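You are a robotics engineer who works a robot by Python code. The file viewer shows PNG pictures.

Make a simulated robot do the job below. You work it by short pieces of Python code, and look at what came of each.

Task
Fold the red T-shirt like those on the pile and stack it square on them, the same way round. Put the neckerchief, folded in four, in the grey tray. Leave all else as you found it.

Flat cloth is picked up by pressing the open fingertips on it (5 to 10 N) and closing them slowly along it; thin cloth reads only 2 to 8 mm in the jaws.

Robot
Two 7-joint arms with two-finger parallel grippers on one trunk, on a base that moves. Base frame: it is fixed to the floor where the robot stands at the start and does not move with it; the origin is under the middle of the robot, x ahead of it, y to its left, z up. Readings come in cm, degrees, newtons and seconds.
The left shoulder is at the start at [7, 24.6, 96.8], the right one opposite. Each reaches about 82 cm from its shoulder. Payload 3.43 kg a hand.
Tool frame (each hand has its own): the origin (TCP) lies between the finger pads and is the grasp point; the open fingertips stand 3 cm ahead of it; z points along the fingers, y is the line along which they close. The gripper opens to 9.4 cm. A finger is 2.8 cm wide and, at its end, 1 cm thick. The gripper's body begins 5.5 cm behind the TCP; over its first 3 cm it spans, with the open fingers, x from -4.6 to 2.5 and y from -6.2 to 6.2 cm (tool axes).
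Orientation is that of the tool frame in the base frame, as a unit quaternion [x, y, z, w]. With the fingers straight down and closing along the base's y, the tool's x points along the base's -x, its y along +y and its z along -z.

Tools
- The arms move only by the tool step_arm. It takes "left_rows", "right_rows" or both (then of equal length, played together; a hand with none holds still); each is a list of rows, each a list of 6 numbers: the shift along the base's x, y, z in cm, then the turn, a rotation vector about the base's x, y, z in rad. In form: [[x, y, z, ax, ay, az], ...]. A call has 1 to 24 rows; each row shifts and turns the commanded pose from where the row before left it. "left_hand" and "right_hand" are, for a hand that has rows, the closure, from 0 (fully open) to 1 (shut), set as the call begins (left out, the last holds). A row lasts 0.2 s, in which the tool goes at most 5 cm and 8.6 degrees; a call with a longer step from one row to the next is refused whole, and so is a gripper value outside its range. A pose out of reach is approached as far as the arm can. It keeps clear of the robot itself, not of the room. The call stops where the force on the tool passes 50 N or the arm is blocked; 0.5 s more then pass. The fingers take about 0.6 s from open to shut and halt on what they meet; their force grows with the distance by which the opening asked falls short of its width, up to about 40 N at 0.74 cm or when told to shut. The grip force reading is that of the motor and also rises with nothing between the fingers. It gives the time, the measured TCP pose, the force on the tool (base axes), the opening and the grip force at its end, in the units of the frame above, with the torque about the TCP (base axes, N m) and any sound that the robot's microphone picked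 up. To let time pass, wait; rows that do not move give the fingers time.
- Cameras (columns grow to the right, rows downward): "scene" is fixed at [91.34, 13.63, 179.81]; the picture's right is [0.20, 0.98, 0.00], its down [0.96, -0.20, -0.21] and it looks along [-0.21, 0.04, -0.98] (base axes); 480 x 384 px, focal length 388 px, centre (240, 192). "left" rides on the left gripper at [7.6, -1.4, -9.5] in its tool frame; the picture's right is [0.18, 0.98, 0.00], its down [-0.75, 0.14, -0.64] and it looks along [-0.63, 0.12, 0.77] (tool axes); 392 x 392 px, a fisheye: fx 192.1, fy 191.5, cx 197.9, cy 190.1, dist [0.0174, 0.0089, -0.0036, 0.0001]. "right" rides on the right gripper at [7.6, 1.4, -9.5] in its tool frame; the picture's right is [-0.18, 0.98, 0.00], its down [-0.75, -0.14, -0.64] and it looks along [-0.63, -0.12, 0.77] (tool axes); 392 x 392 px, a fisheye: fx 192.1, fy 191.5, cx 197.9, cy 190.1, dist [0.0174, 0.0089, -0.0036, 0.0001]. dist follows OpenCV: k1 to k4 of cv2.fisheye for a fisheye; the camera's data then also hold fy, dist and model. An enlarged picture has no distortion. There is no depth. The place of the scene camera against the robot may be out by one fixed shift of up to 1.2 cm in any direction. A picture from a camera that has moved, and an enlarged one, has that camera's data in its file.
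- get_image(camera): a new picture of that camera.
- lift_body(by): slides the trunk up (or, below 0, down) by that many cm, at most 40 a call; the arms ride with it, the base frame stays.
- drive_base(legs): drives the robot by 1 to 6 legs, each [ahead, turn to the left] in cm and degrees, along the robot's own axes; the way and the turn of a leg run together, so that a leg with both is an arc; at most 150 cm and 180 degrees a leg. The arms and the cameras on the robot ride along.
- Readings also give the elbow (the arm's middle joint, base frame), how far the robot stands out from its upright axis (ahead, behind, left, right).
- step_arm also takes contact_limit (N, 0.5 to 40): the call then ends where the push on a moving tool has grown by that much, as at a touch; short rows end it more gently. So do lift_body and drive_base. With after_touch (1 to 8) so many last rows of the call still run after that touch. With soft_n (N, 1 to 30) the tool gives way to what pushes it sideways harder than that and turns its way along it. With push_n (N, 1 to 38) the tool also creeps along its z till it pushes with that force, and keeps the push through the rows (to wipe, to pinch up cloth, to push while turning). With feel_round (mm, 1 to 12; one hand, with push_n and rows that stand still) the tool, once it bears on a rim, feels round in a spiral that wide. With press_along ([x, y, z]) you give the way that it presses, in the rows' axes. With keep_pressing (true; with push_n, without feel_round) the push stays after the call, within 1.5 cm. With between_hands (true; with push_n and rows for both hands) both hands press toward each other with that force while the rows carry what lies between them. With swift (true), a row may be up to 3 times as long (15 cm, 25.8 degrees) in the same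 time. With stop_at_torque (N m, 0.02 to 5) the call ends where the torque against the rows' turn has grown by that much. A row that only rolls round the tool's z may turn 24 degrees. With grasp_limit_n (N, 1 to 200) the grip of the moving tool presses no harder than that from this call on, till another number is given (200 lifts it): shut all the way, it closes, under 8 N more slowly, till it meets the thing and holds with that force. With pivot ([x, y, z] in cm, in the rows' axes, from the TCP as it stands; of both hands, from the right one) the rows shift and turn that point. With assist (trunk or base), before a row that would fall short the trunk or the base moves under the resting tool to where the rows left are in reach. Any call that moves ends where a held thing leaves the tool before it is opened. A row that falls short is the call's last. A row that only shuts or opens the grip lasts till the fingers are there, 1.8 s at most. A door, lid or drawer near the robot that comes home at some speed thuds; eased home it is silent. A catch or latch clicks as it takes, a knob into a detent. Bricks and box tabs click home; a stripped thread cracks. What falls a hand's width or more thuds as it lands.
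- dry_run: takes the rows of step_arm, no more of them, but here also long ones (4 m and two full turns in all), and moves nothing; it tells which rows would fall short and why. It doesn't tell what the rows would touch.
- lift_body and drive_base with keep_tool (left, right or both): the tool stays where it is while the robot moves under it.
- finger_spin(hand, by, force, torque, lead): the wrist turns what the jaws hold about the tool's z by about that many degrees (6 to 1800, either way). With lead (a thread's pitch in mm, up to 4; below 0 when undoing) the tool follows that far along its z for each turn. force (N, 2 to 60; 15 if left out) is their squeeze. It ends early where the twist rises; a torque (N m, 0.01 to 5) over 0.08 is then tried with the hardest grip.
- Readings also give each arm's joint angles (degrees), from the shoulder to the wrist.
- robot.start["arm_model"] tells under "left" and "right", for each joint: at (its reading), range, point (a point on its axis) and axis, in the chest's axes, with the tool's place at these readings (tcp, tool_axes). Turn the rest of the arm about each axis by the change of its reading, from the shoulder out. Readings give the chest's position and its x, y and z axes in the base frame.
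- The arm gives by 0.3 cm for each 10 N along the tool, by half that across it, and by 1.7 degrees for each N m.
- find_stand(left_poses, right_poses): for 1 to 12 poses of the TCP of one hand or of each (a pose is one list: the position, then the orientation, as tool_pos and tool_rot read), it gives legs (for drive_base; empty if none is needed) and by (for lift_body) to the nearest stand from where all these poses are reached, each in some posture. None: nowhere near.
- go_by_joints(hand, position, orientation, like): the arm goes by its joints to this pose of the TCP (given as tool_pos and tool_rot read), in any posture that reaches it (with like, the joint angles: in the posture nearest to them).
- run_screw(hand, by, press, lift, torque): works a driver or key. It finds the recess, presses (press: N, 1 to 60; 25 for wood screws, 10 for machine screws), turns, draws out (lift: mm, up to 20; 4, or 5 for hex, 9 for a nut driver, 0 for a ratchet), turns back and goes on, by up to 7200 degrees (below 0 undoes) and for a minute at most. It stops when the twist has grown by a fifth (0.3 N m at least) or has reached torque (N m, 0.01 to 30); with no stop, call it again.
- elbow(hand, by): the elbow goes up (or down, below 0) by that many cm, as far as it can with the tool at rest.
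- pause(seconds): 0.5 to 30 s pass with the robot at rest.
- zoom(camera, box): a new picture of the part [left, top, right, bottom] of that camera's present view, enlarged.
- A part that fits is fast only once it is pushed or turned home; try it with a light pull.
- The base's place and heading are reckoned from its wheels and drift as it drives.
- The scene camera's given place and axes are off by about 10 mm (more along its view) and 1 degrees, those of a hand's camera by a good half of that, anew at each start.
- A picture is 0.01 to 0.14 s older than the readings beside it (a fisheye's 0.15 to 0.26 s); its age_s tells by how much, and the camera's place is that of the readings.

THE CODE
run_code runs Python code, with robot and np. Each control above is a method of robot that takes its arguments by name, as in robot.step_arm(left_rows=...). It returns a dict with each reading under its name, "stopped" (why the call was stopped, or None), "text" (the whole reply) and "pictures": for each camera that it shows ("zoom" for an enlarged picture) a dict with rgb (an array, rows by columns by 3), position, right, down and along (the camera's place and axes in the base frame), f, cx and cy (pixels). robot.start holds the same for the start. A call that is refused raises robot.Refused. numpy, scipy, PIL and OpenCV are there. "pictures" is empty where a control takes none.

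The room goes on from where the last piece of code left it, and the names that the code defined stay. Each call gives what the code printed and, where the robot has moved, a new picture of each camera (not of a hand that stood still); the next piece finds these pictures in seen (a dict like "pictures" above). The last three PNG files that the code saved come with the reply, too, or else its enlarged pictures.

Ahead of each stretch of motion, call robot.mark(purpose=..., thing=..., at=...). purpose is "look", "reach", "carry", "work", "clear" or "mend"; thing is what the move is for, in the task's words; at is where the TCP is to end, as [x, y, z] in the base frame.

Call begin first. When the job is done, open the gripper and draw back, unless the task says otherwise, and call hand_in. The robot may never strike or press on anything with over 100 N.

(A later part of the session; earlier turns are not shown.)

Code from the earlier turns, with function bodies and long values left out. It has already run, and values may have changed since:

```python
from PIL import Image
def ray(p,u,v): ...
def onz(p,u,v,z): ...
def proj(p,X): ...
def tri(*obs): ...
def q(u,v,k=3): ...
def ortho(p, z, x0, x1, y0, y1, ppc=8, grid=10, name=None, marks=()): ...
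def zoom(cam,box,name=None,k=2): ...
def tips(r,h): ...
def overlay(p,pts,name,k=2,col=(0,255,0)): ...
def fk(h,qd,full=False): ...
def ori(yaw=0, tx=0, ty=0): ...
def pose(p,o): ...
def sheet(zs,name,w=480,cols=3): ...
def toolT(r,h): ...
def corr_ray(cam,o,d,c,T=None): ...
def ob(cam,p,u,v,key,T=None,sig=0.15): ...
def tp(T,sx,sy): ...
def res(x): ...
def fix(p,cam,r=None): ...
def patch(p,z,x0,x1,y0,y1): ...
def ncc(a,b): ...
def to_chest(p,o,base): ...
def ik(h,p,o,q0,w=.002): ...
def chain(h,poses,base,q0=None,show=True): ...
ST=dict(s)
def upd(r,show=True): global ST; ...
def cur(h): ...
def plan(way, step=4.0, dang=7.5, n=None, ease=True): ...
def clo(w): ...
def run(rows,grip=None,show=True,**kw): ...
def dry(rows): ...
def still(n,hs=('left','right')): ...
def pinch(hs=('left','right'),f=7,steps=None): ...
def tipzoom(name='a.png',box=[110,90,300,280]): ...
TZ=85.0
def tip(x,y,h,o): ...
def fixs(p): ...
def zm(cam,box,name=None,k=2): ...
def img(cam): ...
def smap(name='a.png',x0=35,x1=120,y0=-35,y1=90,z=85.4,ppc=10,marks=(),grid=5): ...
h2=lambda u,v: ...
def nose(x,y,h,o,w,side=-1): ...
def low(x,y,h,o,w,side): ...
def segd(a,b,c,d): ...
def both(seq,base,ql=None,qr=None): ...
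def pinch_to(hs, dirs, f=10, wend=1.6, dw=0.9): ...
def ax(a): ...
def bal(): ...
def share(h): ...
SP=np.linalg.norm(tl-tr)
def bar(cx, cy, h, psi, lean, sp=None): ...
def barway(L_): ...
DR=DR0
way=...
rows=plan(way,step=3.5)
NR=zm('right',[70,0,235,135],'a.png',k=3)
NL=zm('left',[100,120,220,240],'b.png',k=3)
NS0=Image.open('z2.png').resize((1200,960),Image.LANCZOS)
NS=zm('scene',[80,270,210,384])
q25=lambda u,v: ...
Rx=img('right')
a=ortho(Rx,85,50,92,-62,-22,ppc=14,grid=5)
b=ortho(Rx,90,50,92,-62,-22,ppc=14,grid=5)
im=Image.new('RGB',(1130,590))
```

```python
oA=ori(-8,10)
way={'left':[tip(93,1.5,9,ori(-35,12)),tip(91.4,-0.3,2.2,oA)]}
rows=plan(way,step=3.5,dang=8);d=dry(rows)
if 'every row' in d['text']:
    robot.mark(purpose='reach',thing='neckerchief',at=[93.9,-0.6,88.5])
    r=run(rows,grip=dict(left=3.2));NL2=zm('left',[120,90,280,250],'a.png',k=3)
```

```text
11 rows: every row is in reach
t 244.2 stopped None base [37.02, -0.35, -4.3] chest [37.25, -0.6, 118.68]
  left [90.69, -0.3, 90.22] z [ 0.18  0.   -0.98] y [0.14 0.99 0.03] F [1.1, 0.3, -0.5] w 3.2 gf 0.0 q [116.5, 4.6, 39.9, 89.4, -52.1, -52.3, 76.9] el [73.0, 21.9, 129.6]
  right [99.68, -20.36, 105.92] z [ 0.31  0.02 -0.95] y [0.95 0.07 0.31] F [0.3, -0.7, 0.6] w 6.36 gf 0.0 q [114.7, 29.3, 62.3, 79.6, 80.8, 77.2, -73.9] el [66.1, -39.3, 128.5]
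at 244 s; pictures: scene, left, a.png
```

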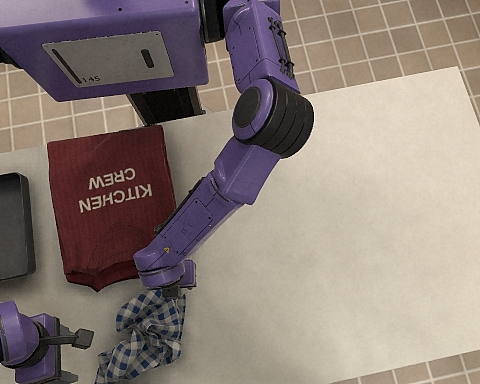

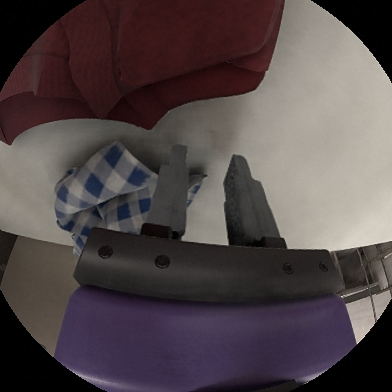

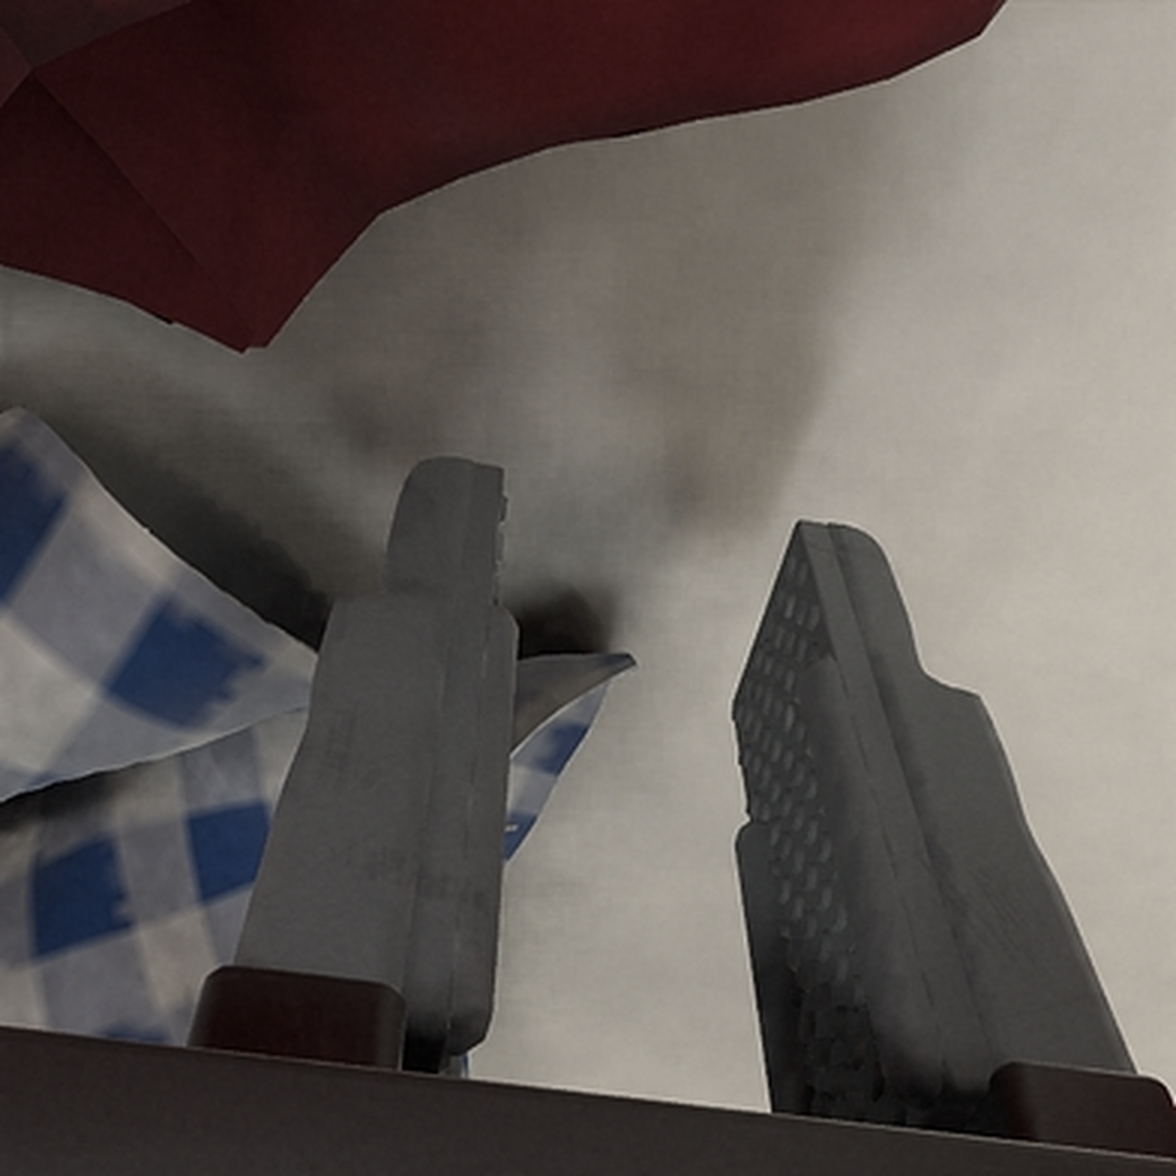

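```python
print(tri((NL2,*q(634,660)),(NL,*q(350,168)),(NR,*q(563,158))))
oA=ori(-8,4)
rows=plan({'left':[tip(92,-0.35,0.5,oA),tip(94.5,-0.65,0.4,oA)]},step=1.2)
r=run(rows,show=False)
r=run(still(4,['left']),grip=dict(left=0))
NL2=zm('left',[120,90,280,250],'a.png',k=2);zm('right',[70,0,235,135],'b.png')
```

```text
(array([9.38504120e+01, 2.99820112e-02, 8.57585316e+01]), [0.03, 0.05, 0.05])
t 246.8 stopped None base [37.02, -0.35, -4.3] chest [37.26, -0.6, 118.68]
  left [94.33, -0.63, 88.38] z [ 0.07 -0.   -1.  ] y [0.14 0.99 0.01] F [0.2, -0.3, -0.9] w 0.0 gf 30.8 q [106.5, 3.7, 43.3, 72.3, -41.6, -62.2, 65.1] el [74.4, 21.2, 124.9]
  right [99.69, -20.36, 105.9] z [ 0.31  0.02 -0.95] y [0.95 0.07 0.31] F [0.0, -0.8, 0.7] w 6.36 gf 0.1 q [114.7, 29.3, 62.3, 79.6, 80.8, 77.2, -73.9] el [66.1, -39.3, 128.5]
at 247 s; pictures: scene, left, a.png, b.png
```

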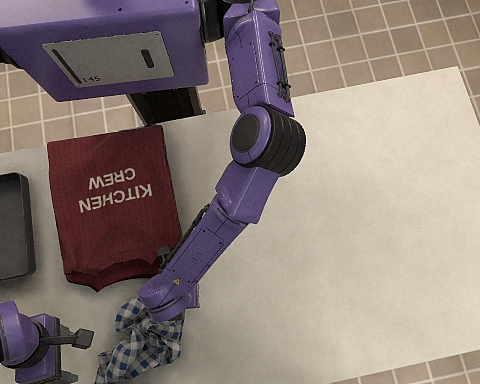

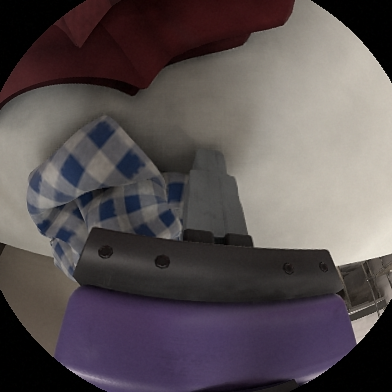

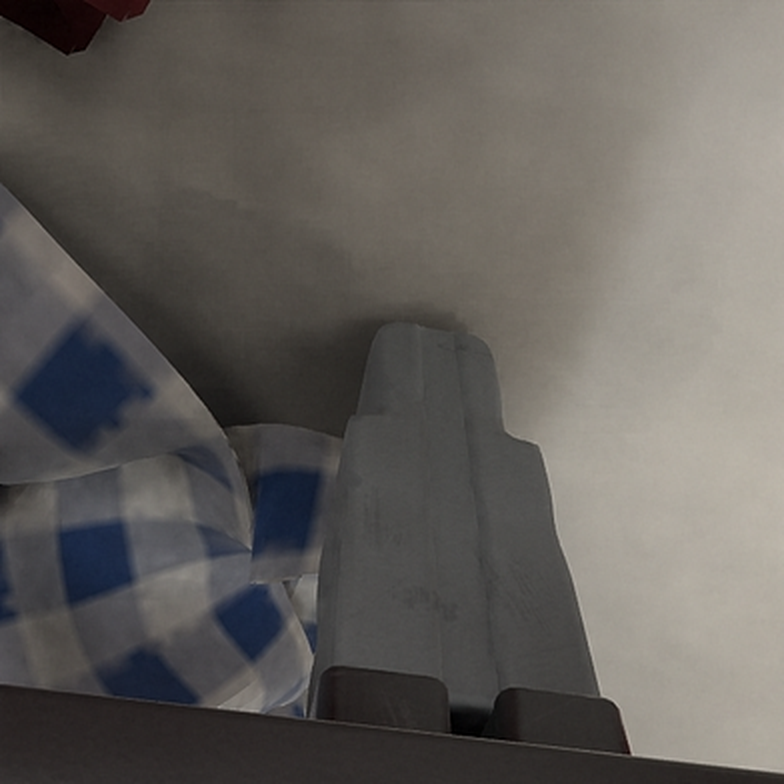

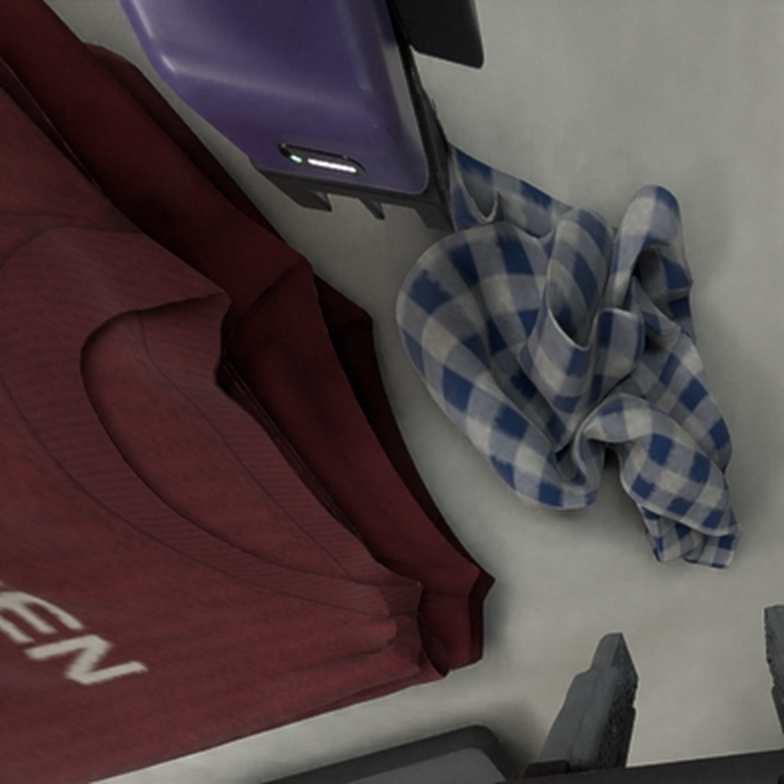

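```python
way={'left':[tip(95,0.5,6,ori(-12,6)),tip(96,4,20,ori(-30,15))]}
rows=plan(way,step=2.5,dang=8);d=dry(rows)
robot.mark(purpose='carry',thing='neckerchief',at=way['left'][-1][0].tolist())
r=run(rows);zm('right',[40,0,260,160],'b.png')
```

```text
10 rows: every row is in reach
t 249.3 stopped None base [37.02, -0.35, -4.3] chest [37.24, -0.62, 118.72]
  left [95.17, 3.98, 107.96] z [ 0.26  0.   -0.97] y [0.48 0.87 0.13] F [1.1, 0.0, -1.2] w 0.0 gf 30.6 q [129.2, 18.6, 50.8, 88.5, -42.8, -74.9, 50.7] el [69.5, 28.8, 135.1]
  right [99.67, -20.37, 105.9] z [ 0.31  0.02 -0.95] y [0.95 0.07 0.31] F [0.2, -0.7, 0.0] w 6.36 gf 0.0 q [114.7, 29.3, 62.3, 79.7, 80.8, 77.2, -73.9] el [66.1, -39.3, 128.5]
at 249 s; pictures: scene, left, b.png
```

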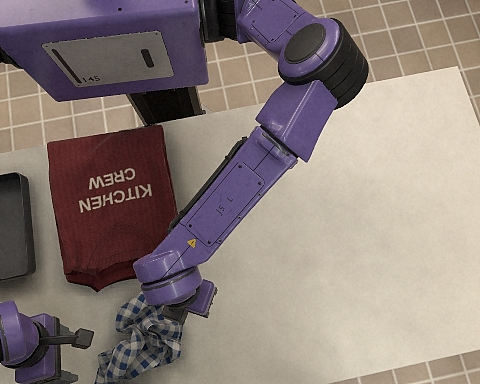

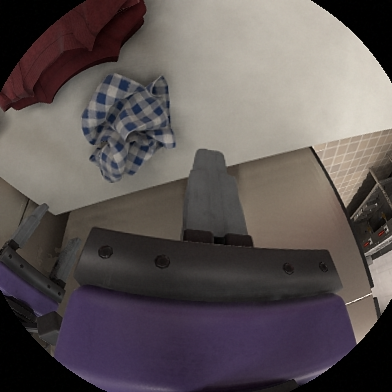

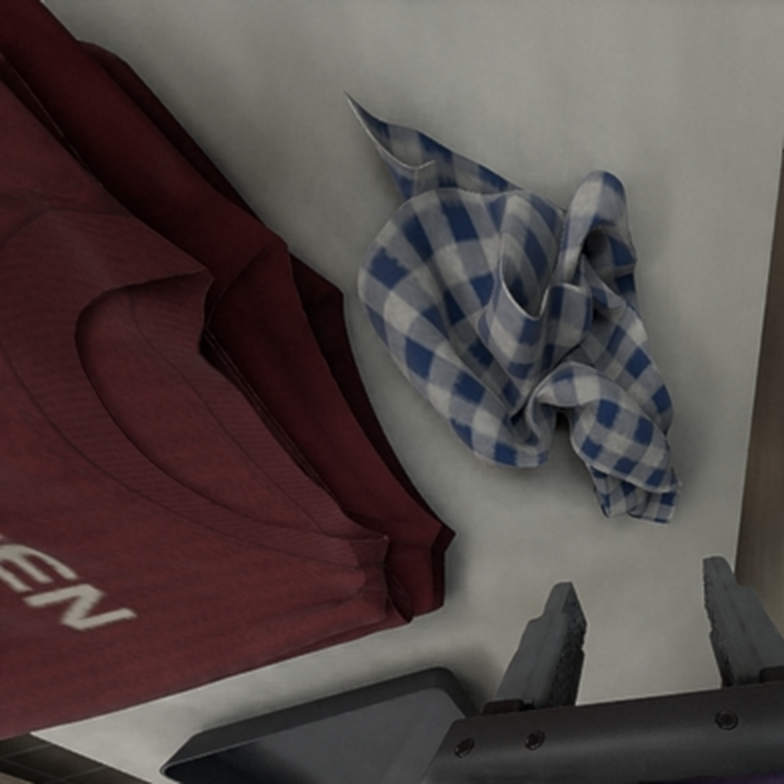

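```python
NL3=zm('left',[75,55,205,185],'a.png',k=3);NR3=zm('right',[90,0,200,60],'b.png',k=3)
```

```text
at 249 s; pictures: a.png, b.png
```

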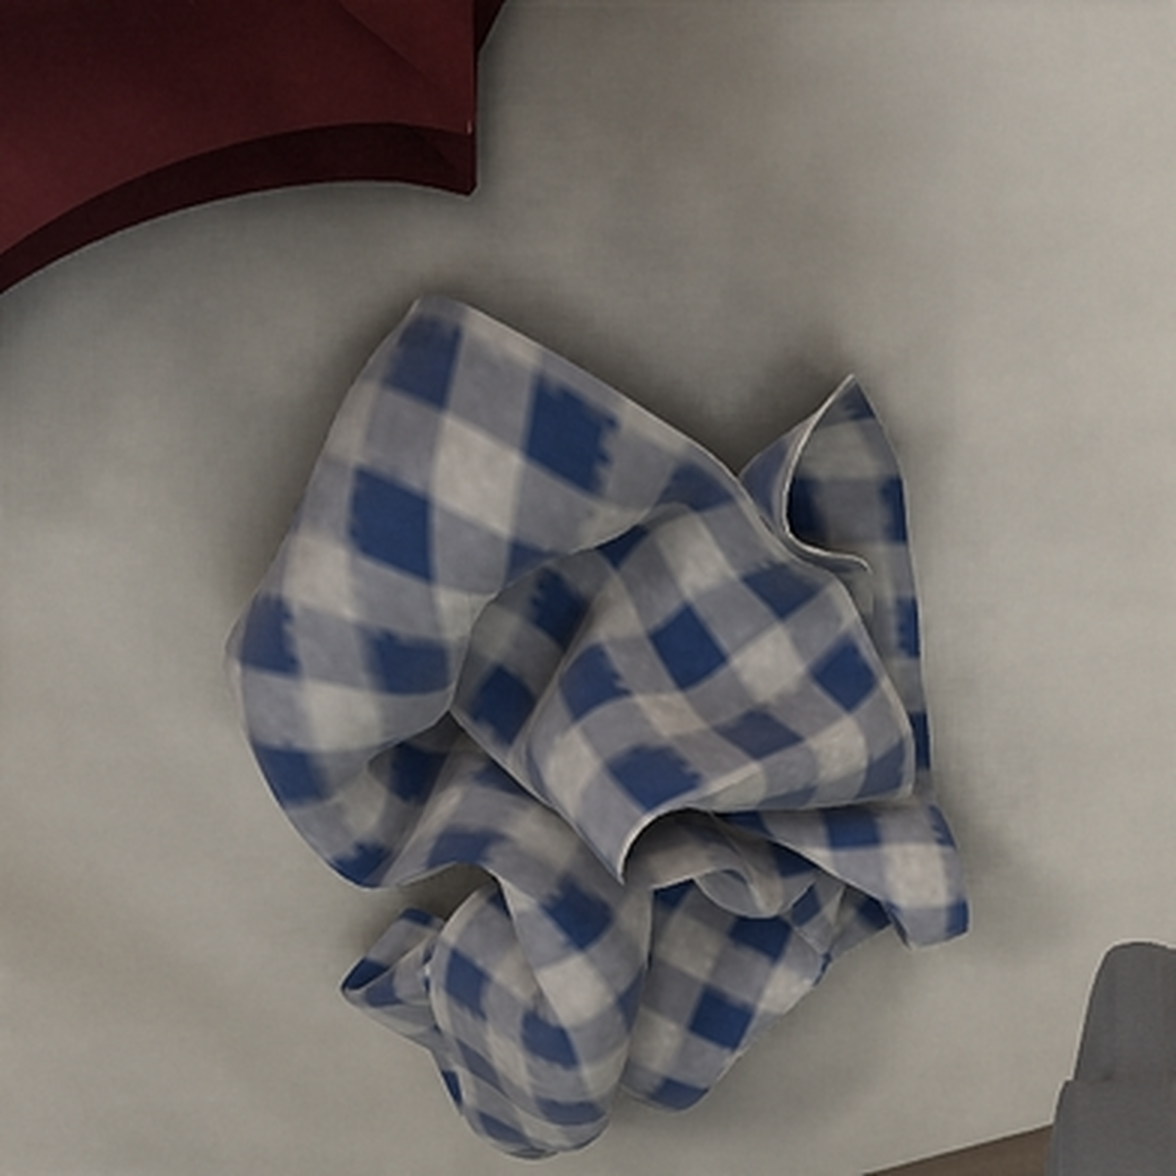

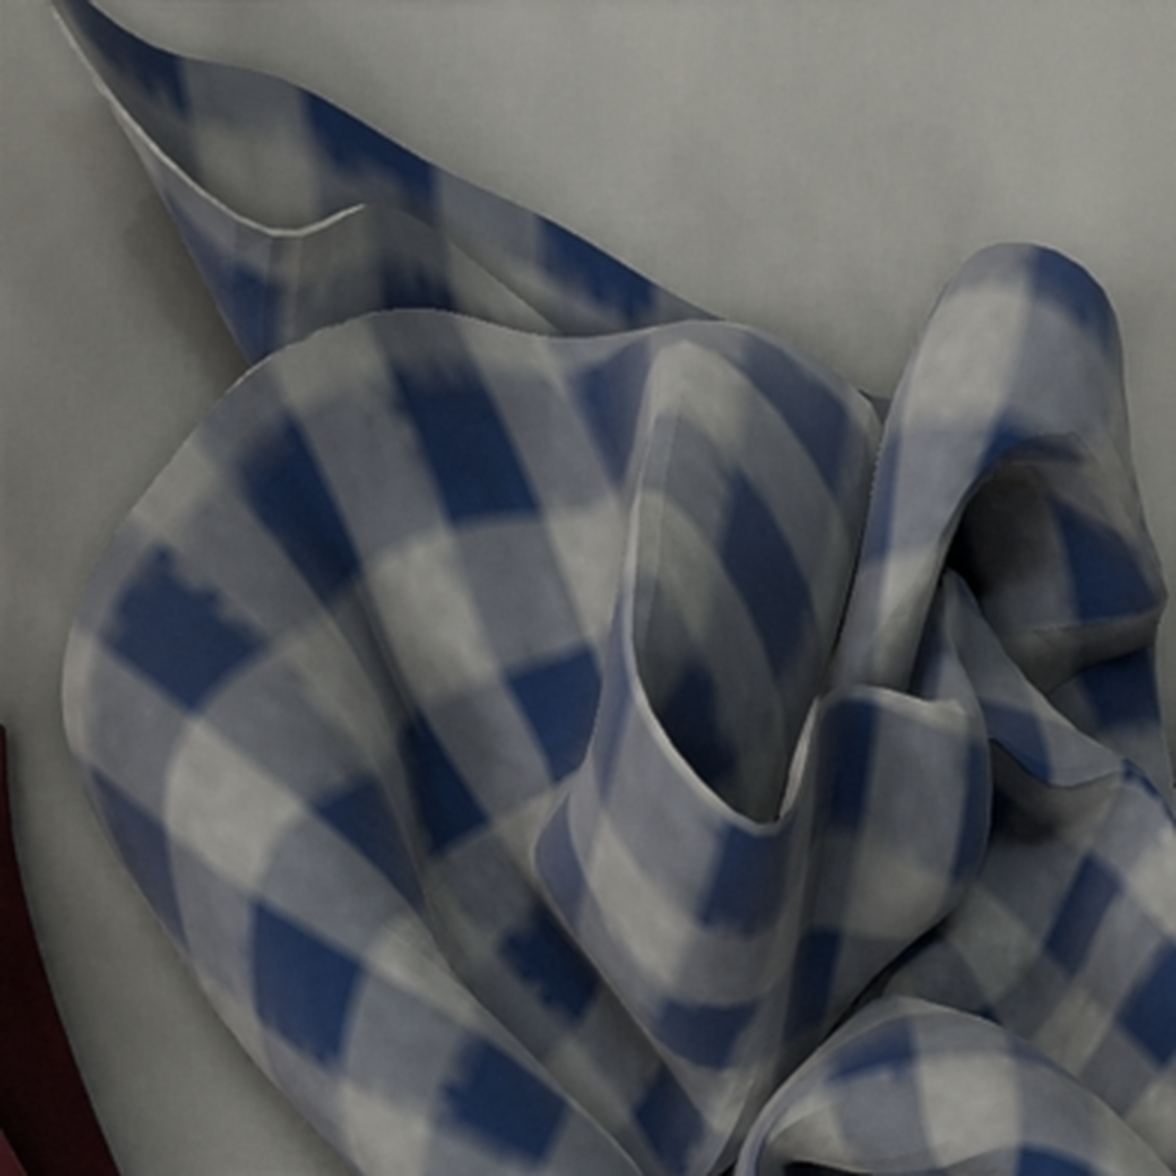

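```python
NS=zm('scene',[130,270,210,334],'a.png');NRb=zm('right',[70,0,235,135])
print('A',tri((NL3,*q(852,375)),(NR3,*q(45,-8))))
print('hem2 tip',tri((NL3,*q(866,566)),(NR3,*q(362,206))),'hem2 mid',tri((NL3,*q(790,525)),(NR3,*q(280,234))))
print('C',tri((NL3,*q(912,793)),(NR3,*q(872,405))),tri((NL3,*q(912,793)),(NL,*q(858,390))))
print('loop',tri((NL3,*q(622,880)),(NR3,*q(770,828))))
print('lobe hem',tri((NL3,*q(740,482)),(NR3,*q(330,322))),tri((NL3,*q(838,580)),(NR3,*q(570,336))))
for z in(85.5,86.3,87): print(z,onz(NL3,*q(742,470),z).round(1),onz(NL3,*q(790,432),z).round(1),onz(NL3,*q(903,478),z).round(1),onz(NL3,*q(918,640),z).round(1))
ortho(NL3,86,88,108,-10,6,ppc=45,grid=2,name='b.png')
```

```text
A (array([93.99861678, -0.17399604, 85.94105263]), [0.2, 0.2])
hem2 tip (array([97.0970845 , -1.6888745 , 86.48461043]), [0.44, 0.44]) hem2 mid (array([95.73941046, -2.40787628, 87.28078591]), [0.09, 0.09])
C (array([103.37627476,  -3.36012373,  85.94794089]), [0.19, 0.19]) (array([103.58527196,  -3.28912942,  85.8994097 ]), [0.01, 0.01])
loop (array([99.71936953, -8.68356389, 91.5041717 ]), [0.04, 0.04])
lobe hem (array([95.47919816, -3.01213328, 86.23138668]), [0.46, 0.46]) (array([98.74244084, -2.58361785, 84.55934621]), [0.41, 0.41])
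85.5 [95.1 -3.3 85.5] [94.8 -1.9 85.5] [96.5 -0.1 85.5] [100.   -1.4  85.5]
86.3 [94.8 -3.  86.3] [94.6 -1.7 86.3] [96.2  0.1 86.3] [99.6 -1.2 86.3]
87 [94.6 -2.8 87. ] [94.3 -1.5 87. ] [95.9  0.2 87. ] [99.2 -1.  87. ]
at 249 s; pictures: a.png, b.png
```

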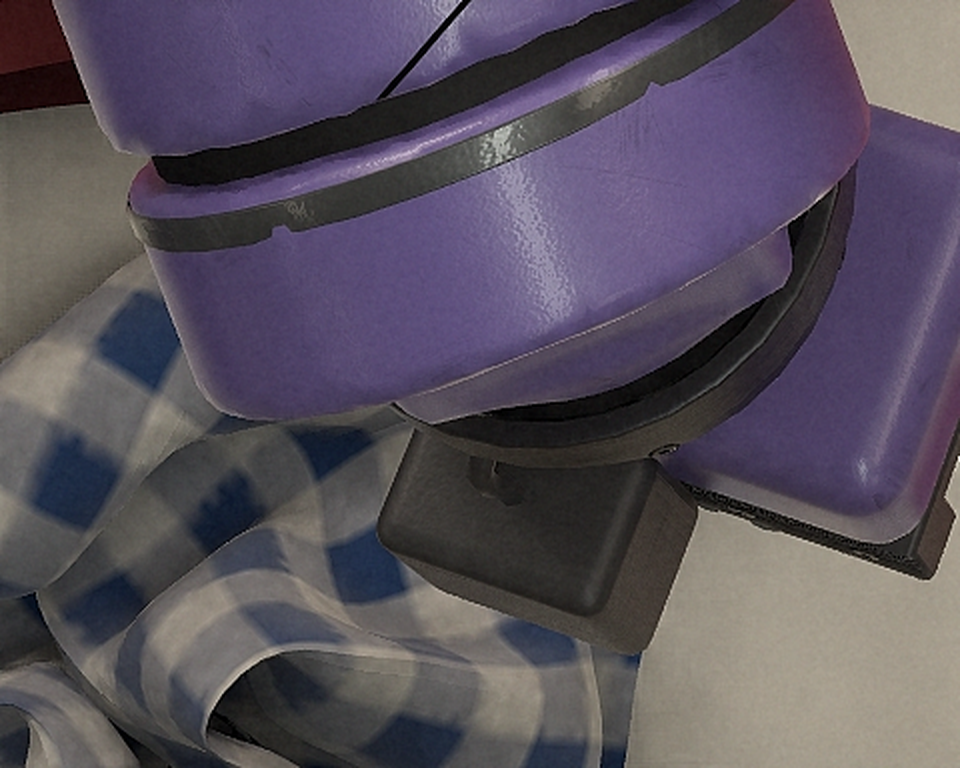

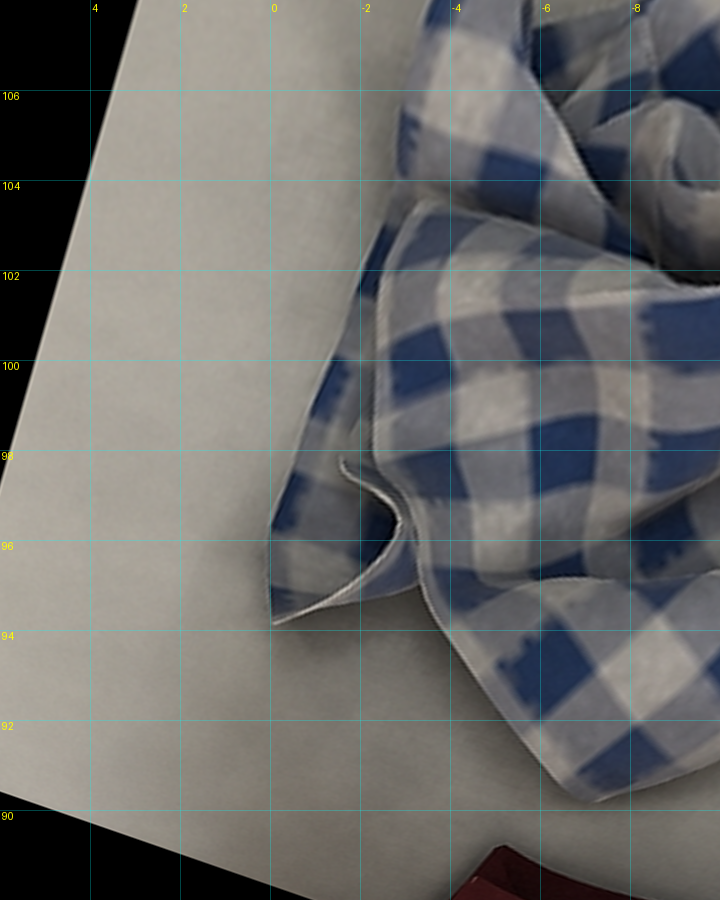

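```python
o=ori(-90)
way={'left':[tip(96.8,0.2,7,ori(-82,2)),tip(96.75,-0.55,1.2,o)]}
rows=plan(way,step=3.5,dang=8);d=dry(rows)
robot.mark(purpose='mend',thing='neckerchief',at=[96.75,-0.55,88.1])
r=run(rows,grip=dict(left=3.0),show=False)
r=run({'left':np.tile([0,0,-.45,0,0,0],(2,1))},show=False)
r=run(still(4,['left']),push_n=5)
zm('left',[120,90,280,250],'a.png',k=3)
```

```text
10 rows: every row is in reach
t 253.3 stopped None base [37.02, -0.35, -4.3] chest [37.16, -0.59, 118.82]
  left [96.79, -0.52, 88.07] z [-0.   -0.01 -1.  ] y [ 1. -0. -0.] F [-0.1, -0.1, 6.3] w 3.0 gf 0.1 q [93.2, 6.8, 60.4, 58.4, -47.9, -79.4, -16.6] el [75.1, 22.2, 119.0]
  right [99.59, -20.35, 105.97] z [ 0.32  0.02 -0.95] y [0.95 0.07 0.32] F [0.3, -0.4, 0.4] w 6.36 gf 0.1 q [114.6, 29.3, 62.2, 79.7, 80.7, 77.0, -73.8] el [66.2, -39.3, 128.6]
at 253 s; pictures: scene, left, a.png
```

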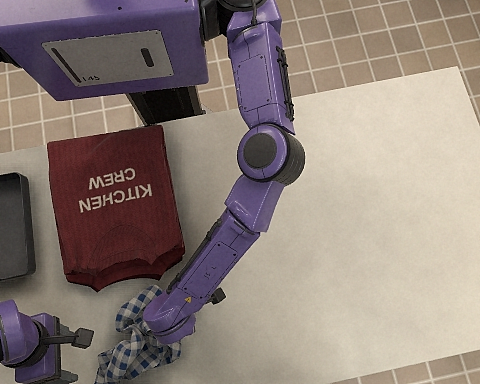

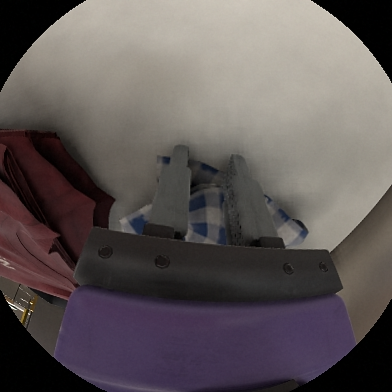

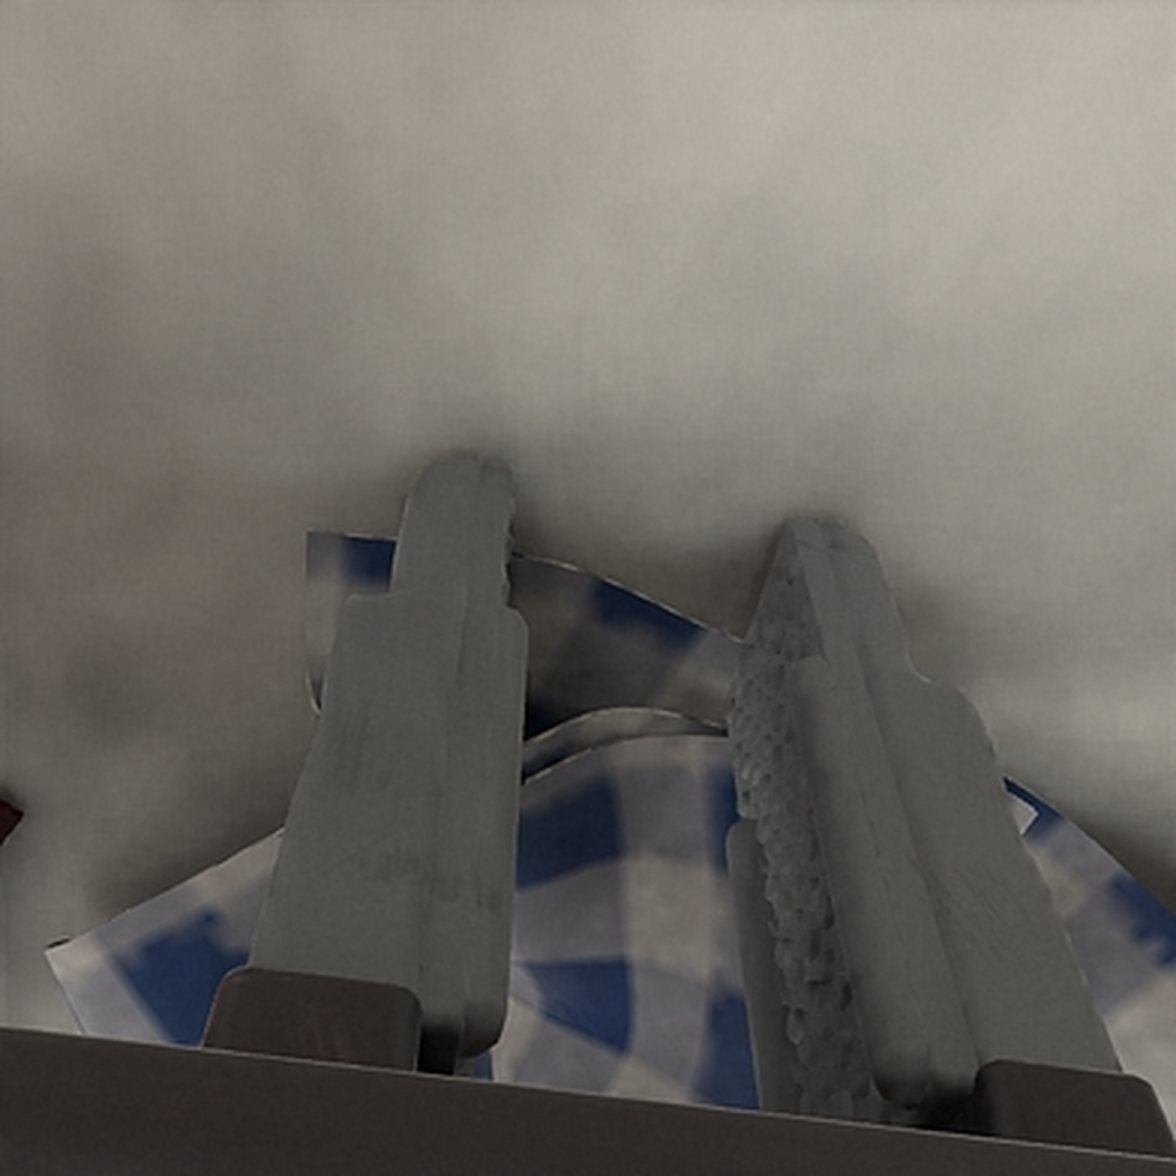

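```python
r=run(still(3,['left']),grip=dict(left=0),push_n=7)
zm('left',[120,90,280,250],'a.png',k=2)
robot.mark(purpose='carry',thing='neckerchief',at=[96.5,3,94])
r=run(plan({'left':[tip(96.6,3,6,o)]},step=1.5))
zm('left',[90,90,310,290],'b.png',k=2);zm('right',[60,0,240,120],'c.png')
```

```text
t 255.9 stopped None base [37.02, -0.35, -4.3] chest [37.12, -0.59, 118.81]
  left [96.78, -0.54, 88.08] z [ 0. -0. -1.] y [1. 0. 0.] F [0.2, -0.1, 7.3] w 0.16 gf 40.2 q [93.4, 6.6, 60.1, 58.5, -47.9, -79.1, -16.4] el [75.1, 22.1, 119.1]
  right [99.56, -20.34, 106.0] z [ 0.32  0.02 -0.95] y [0.95 0.07 0.32] F [0.7, -0.2, 0.8] w 6.36 gf 0.1 q [114.6, 29.3, 62.2, 79.7, 80.7, 77.0, -73.8] el [66.2, -39.3, 128.6]
t 257.4 stopped None base [37.02, -0.35, -4.3] chest [37.26, -0.6, 118.81]
  left [96.58, 3.04, 93.54] z [ 0. -0. -1.] y [1. 0. 0.] F [0.6, -0.5, -0.6] w 0.16 gf 40.1 q [102.0, 14.6, 59.3, 69.0, -44.4, -82.1, -15.0] el [74.7, 26.2, 123.3]
  right [99.69, -20.36, 105.92] z [ 0.31  0.02 -0.95] y [0.95 0.07 0.31] F [0.7, -0.4, 0.2] w 6.36 gf 0.1 q [114.6, 29.3, 62.2, 79.7, 80.8, 77.1, -73.8] el [66.2, -39.4, 128.6]
at 257 s; pictures: scene, left, a.png, b.png, c.png
```

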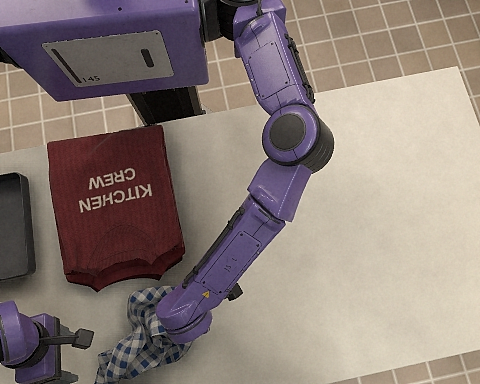

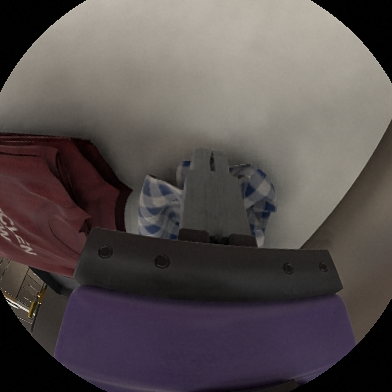

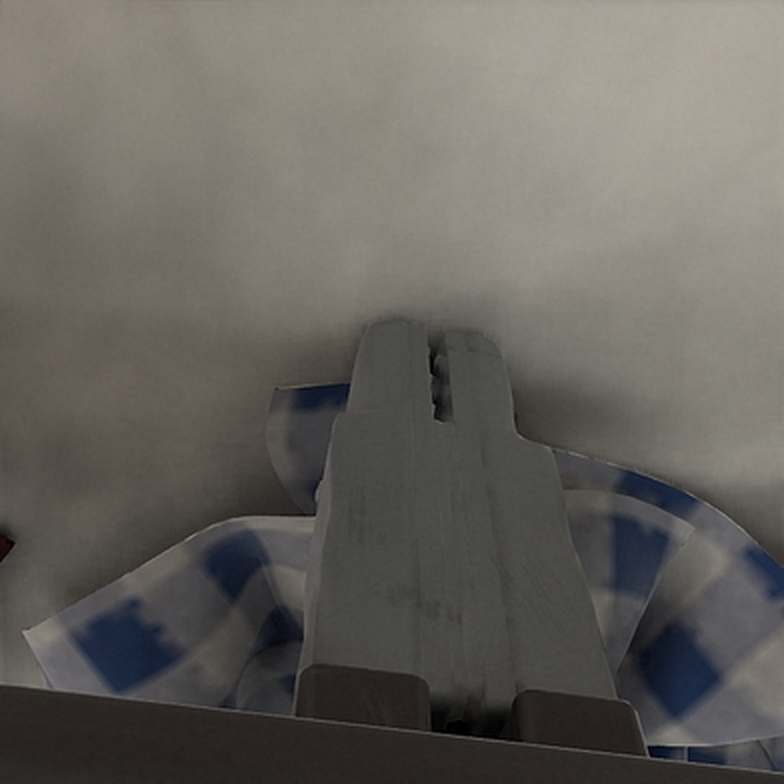

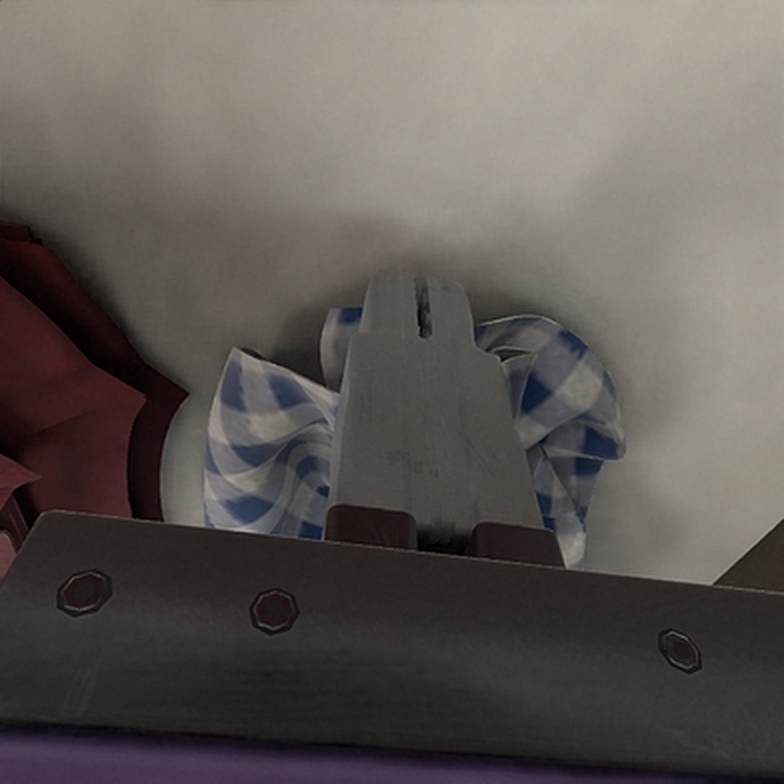

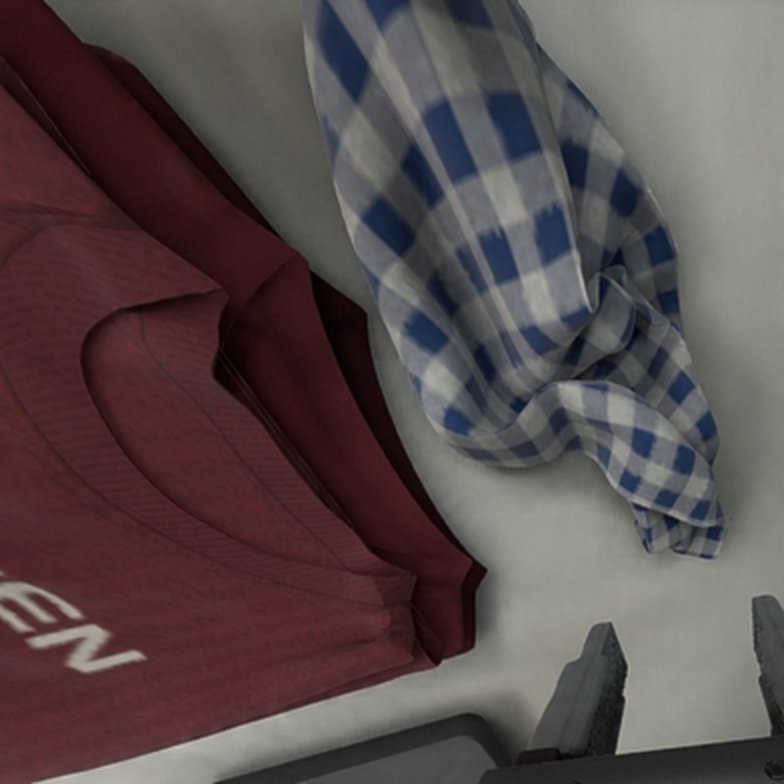

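```python
way={'left':[tip(97,6,22,ori(-90,12)),tip(95,8,42,ori(-90,30)),tip(89,9,56,ori(-92,45)),tip(83,9,58,ori(-94,50))]}
rows=plan(way,step=3.2,dang=8);d=dry(rows)
if 'every row' in d['text']:
    robot.mark(purpose='carry',thing='neckerchief',at=way['left'][-1][0].tolist())
    r=run(rows)
```

```text
21 rows: every row is in reach
t 262.2 stopped None base [37.02, -0.35, -4.3] chest [37.27, -0.61, 118.79]
  left [80.69, 8.95, 144.98] z [ 0.76  0.   -0.65] y [ 0.64 -0.07  0.76] F [4.0, 0.1, -2.9] w 0.16 gf 39.7 q [155.7, 36.1, 84.6, 97.3, -38.9, -117.5, 8.9] el [57.7, 37.3, 141.6]
  right [99.69, -20.37, 105.92] z [ 0.31  0.02 -0.95] y [0.95 0.07 0.31] F [-0.1, -0.6, 0.3] w 6.36 gf 0.0 q [114.6, 29.3, 62.2, 79.7, 80.8, 77.1, -73.8] el [66.1, -39.4, 128.6]
at 262 s; pictures: scene, left
```

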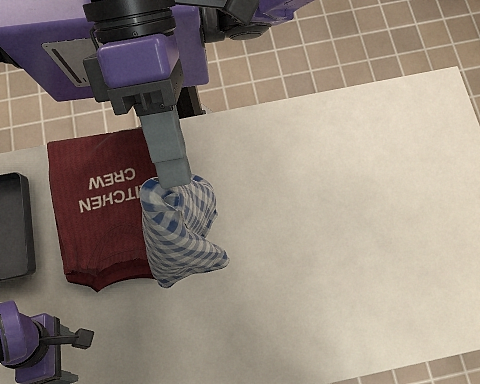

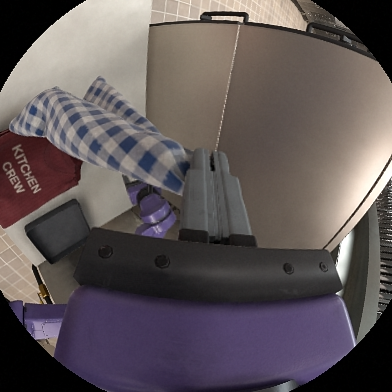

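```python
import inspect
print({k:(v if k not in ('pictures','text') else None) for k,v in ST.items()})
ps=img('scene'); pl=img('left'); pr=img('right')
from PIL import Image
Image.fromarray(ps['rgb']).resize((960,768),Image.LANCZOS).save('s.png')
Image.fromarray(pl['rgb']).resize((784,784),Image.LANCZOS).save('l.png')
Image.fromarray(pr['rgb']).resize((784,784),Image.LANCZOS).save('r.png')
```

```text
{'stopped': None, 'text': None, 'time_s': 262.2, 'left_tool_pos': [80.69, 8.95, 144.98], 'left_tool_rot': [0.663, 0.619, 0.309, 0.286], 'left_contact_force': [4.0, 0.1, -2.9], 'left_ft_torque': [0.06, 0.1, -0.02], 'left_grip_width': 0.16, 'left_finger_force': 39.7, 'left_joint angles': [155.7, 36.1, 84.6, 97.3, -38.9, -117.5, 8.9], 'left_elbow': [57.7, 37.3, 141.6], 'right_tool_pos': [99.69, -20.37, 105.92], 'right_tool_rot': [0.671, 0.724, 0.115, 0.11], 'right_contact_force': [-0.1, -0.6, 0.3], 'right_ft_torque': [0.1, -0.01, 0.05], 'right_grip_width': 6.36, 'right_finger_force': 0.0, 'right_joint angles': [114.6, 29.3, 62.2, 79.7, 80.8, 77.1, -73.8], 'right_elbow': [66.1, -39.4, 128.6], 'trunk travel left (down, up)': [-76.8, 7.2], 'robot x, y, heading': [37.02, -0.35, -4.3], 'stands out': [69.0, 27.0, 46.0, 44.0], 'chest position': [37.27, -0.61, 118.79], 'chest axes': [[0.9973, -0.0737, -0.0003], [0.0737, 0.9973, 0.0001], [0.0003, -0.0002, 1.0]], 'pictures': None, 'arm_model': {'left': {'at': [152.08, 49.29, 43.2, 90.62, -14.23, -118.9, 67.47], 'range': [[-66.0, 170.0], [-23.0, 147.0], [-147.0, 147.0], [2.0, 144.0], [-164.0, 164.0], [-164.0, 164.0], [-172.0, 172.0]], 'point': [[6.99, 17.7, 0.01], [6.99, 24.62, 0.01], [9.64, 31.2, 5.02], [18.46, 45.24, 17.05], [28.85, 42.61, 19.95], [48.95, 32.27, 22.47], [48.95, 32.28, 16.97]], 'axis': [[0.0, -1.0, -0.0001], [-0.8837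, 0.0, 0.4681], [-0.3052, -0.758, -0.5764], [0.3462, 0.4755, -0.8087], [-0.8837, 0.4546, -0.111], [-0.7996, -0.332, 0.5004], [0.0007, -0.0012, 1.0]], 'slides': [False, False, False, False, False, False, False], 'tcp': [48.94, 32.29, 3.47], 'tool_axes': [[-1.0, 0.0004, 0.0007], [0.0004, 1.0, 0.0012], [-0.0007, 0.0012, -1.0]]}, 'right': {'at': [150.38, 27.85, 67.77, 87.71, 95.36, 128.83, -170.77], 'range': [[-66.0, 170.0], [-23.0, 147.0], [-147.0, 147.0], [2.0, 144.0], [-164.0, 164.0], [-164.0, 164.0], [-172.0, 172.0]], 'point': [[6.99, -17.72, 0.01], [6.99, -24.64, 0.01], [10.78, -28.7, 6.68], [21.25, -35.74, 22.82], [28.47, -28.67, 27.43], [41.19, -10.49, 32.42], [41.16, -10.47, 26.92]], 'axis': [[0.0, -1.0, -0.0001], [0.8694, 0.0001, -0.4941], [0.4369, -0.4672, 0.7687], [-0.7174, 0.3345, 0.6111], [0.5596, 0.7991, 0.2197], [-0.1358, 0.8575, -0.4963], [-0.0057, 0.0036, -1.0]], 'slides': [False, False, False, False, False, False, False], 'tcp': [41.09, -10.42, 13.43], 'tool_axes': [[-1.0, 0.0069, 0.0058], [0.0069, 1.0, 0.0036], [-0.0057, 0.0036, -1.0]]}}, "left joints allow a turn about the tool's z of": [210.0, -170.0], "right joints allow a turn about the tool's z of": [250.0, -90.0], 'stopped in row 7 (left hand)': "the force on the tool changed by as much as was asked; the commanded pose now lies on the row's line, as far along as the tool got", 'left_mean force': [0.32, -0.52, 7.2], 'right_mean force': [0.36, -0.48, 0.31], 'left hand out of reach, approached as far as the arm can': 'row 10 (row 10: joint 4 at its end (1 is at the shoulder); short by 0.9 cm and 0.0 degrees)'}
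at 267 s; pictures: s.png, l.png, r.png
```

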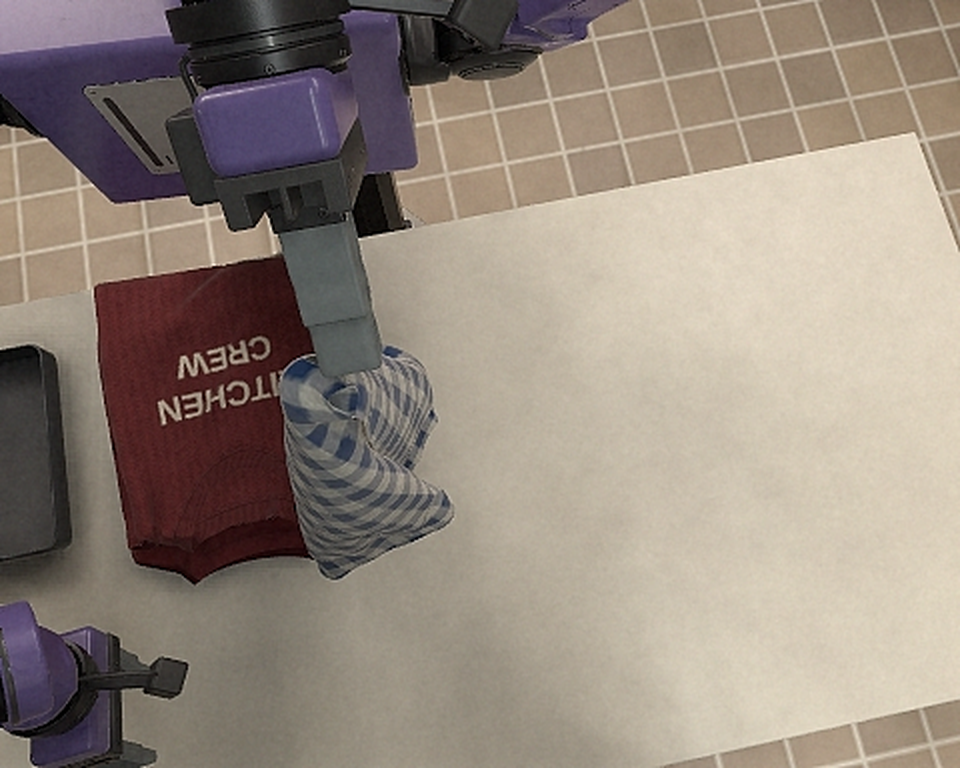

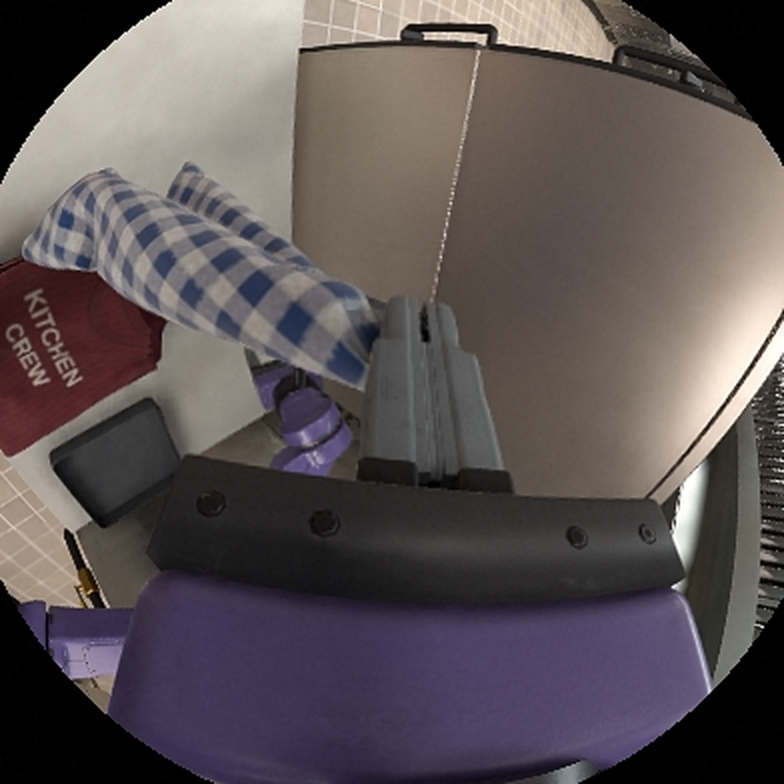

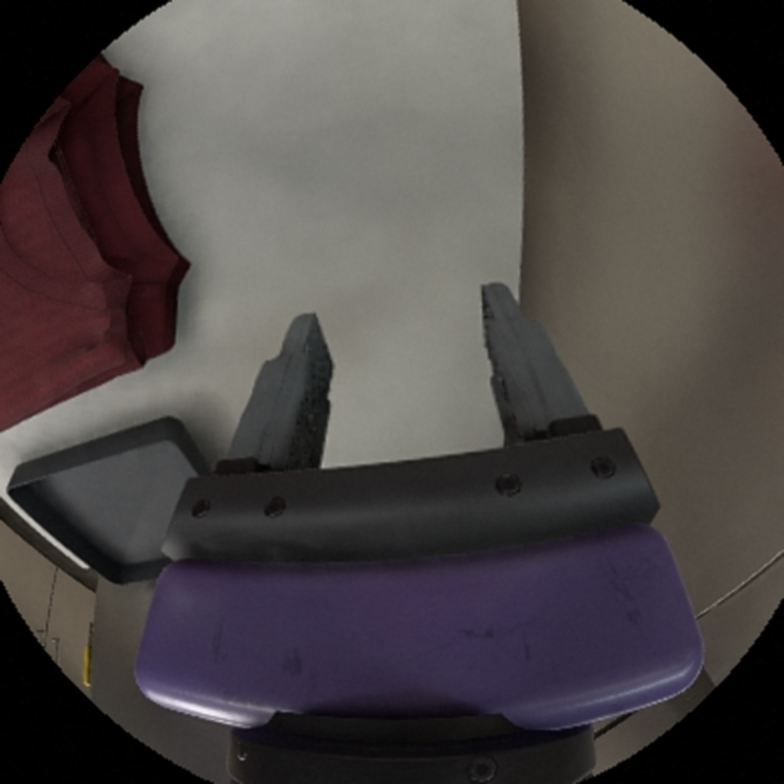

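```python
z1=zm('scene',[125,155,245,305],'a.png',2)
z2=zm('left',[0,60,200,220],'b.png',2)
for p in (z1,z2): print({k:(np.round(v,3) if k!='rgb' and not isinstance(v,str) and v is not None else (v.shape if k=='rgb' else v)) for k,v in p.items()})
import dis
print(ori.__doc__, SP, TZ, DR)
```

```text
{'position': array([ 93.144,  13.845, 179.515]), 'right': array([ 0.203,  0.979, -0.003]), 'down': array([ 0.955, -0.199, -0.222]), 'along': array([-0.218,  0.042, -0.975]), 'f': np.float64(993.5), 'cx': np.float64(380.8), 'cy': np.float64(94.7), 'age_s': np.float64(0.046), 'rgb': (384, 480, 3)}
{'position': array([ 72.91 ,  16.458, 149.76 ]), 'right': array([0.647, 0.118, 0.753]), 'down': array([-0.424, -0.765,  0.484]), 'along': array([ 0.633, -0.633, -0.445]), 'f': np.float64(164.2), 'cx': np.float64(351.9), 'cy': np.float64(351.9), 'age_s': np.float64(0.226), 'rgb': (392, 392, 3)}
None 18.56961336031111 85.0 [3.  0.3 0. ]
at 267 s; pictures: a.png, b.png
```

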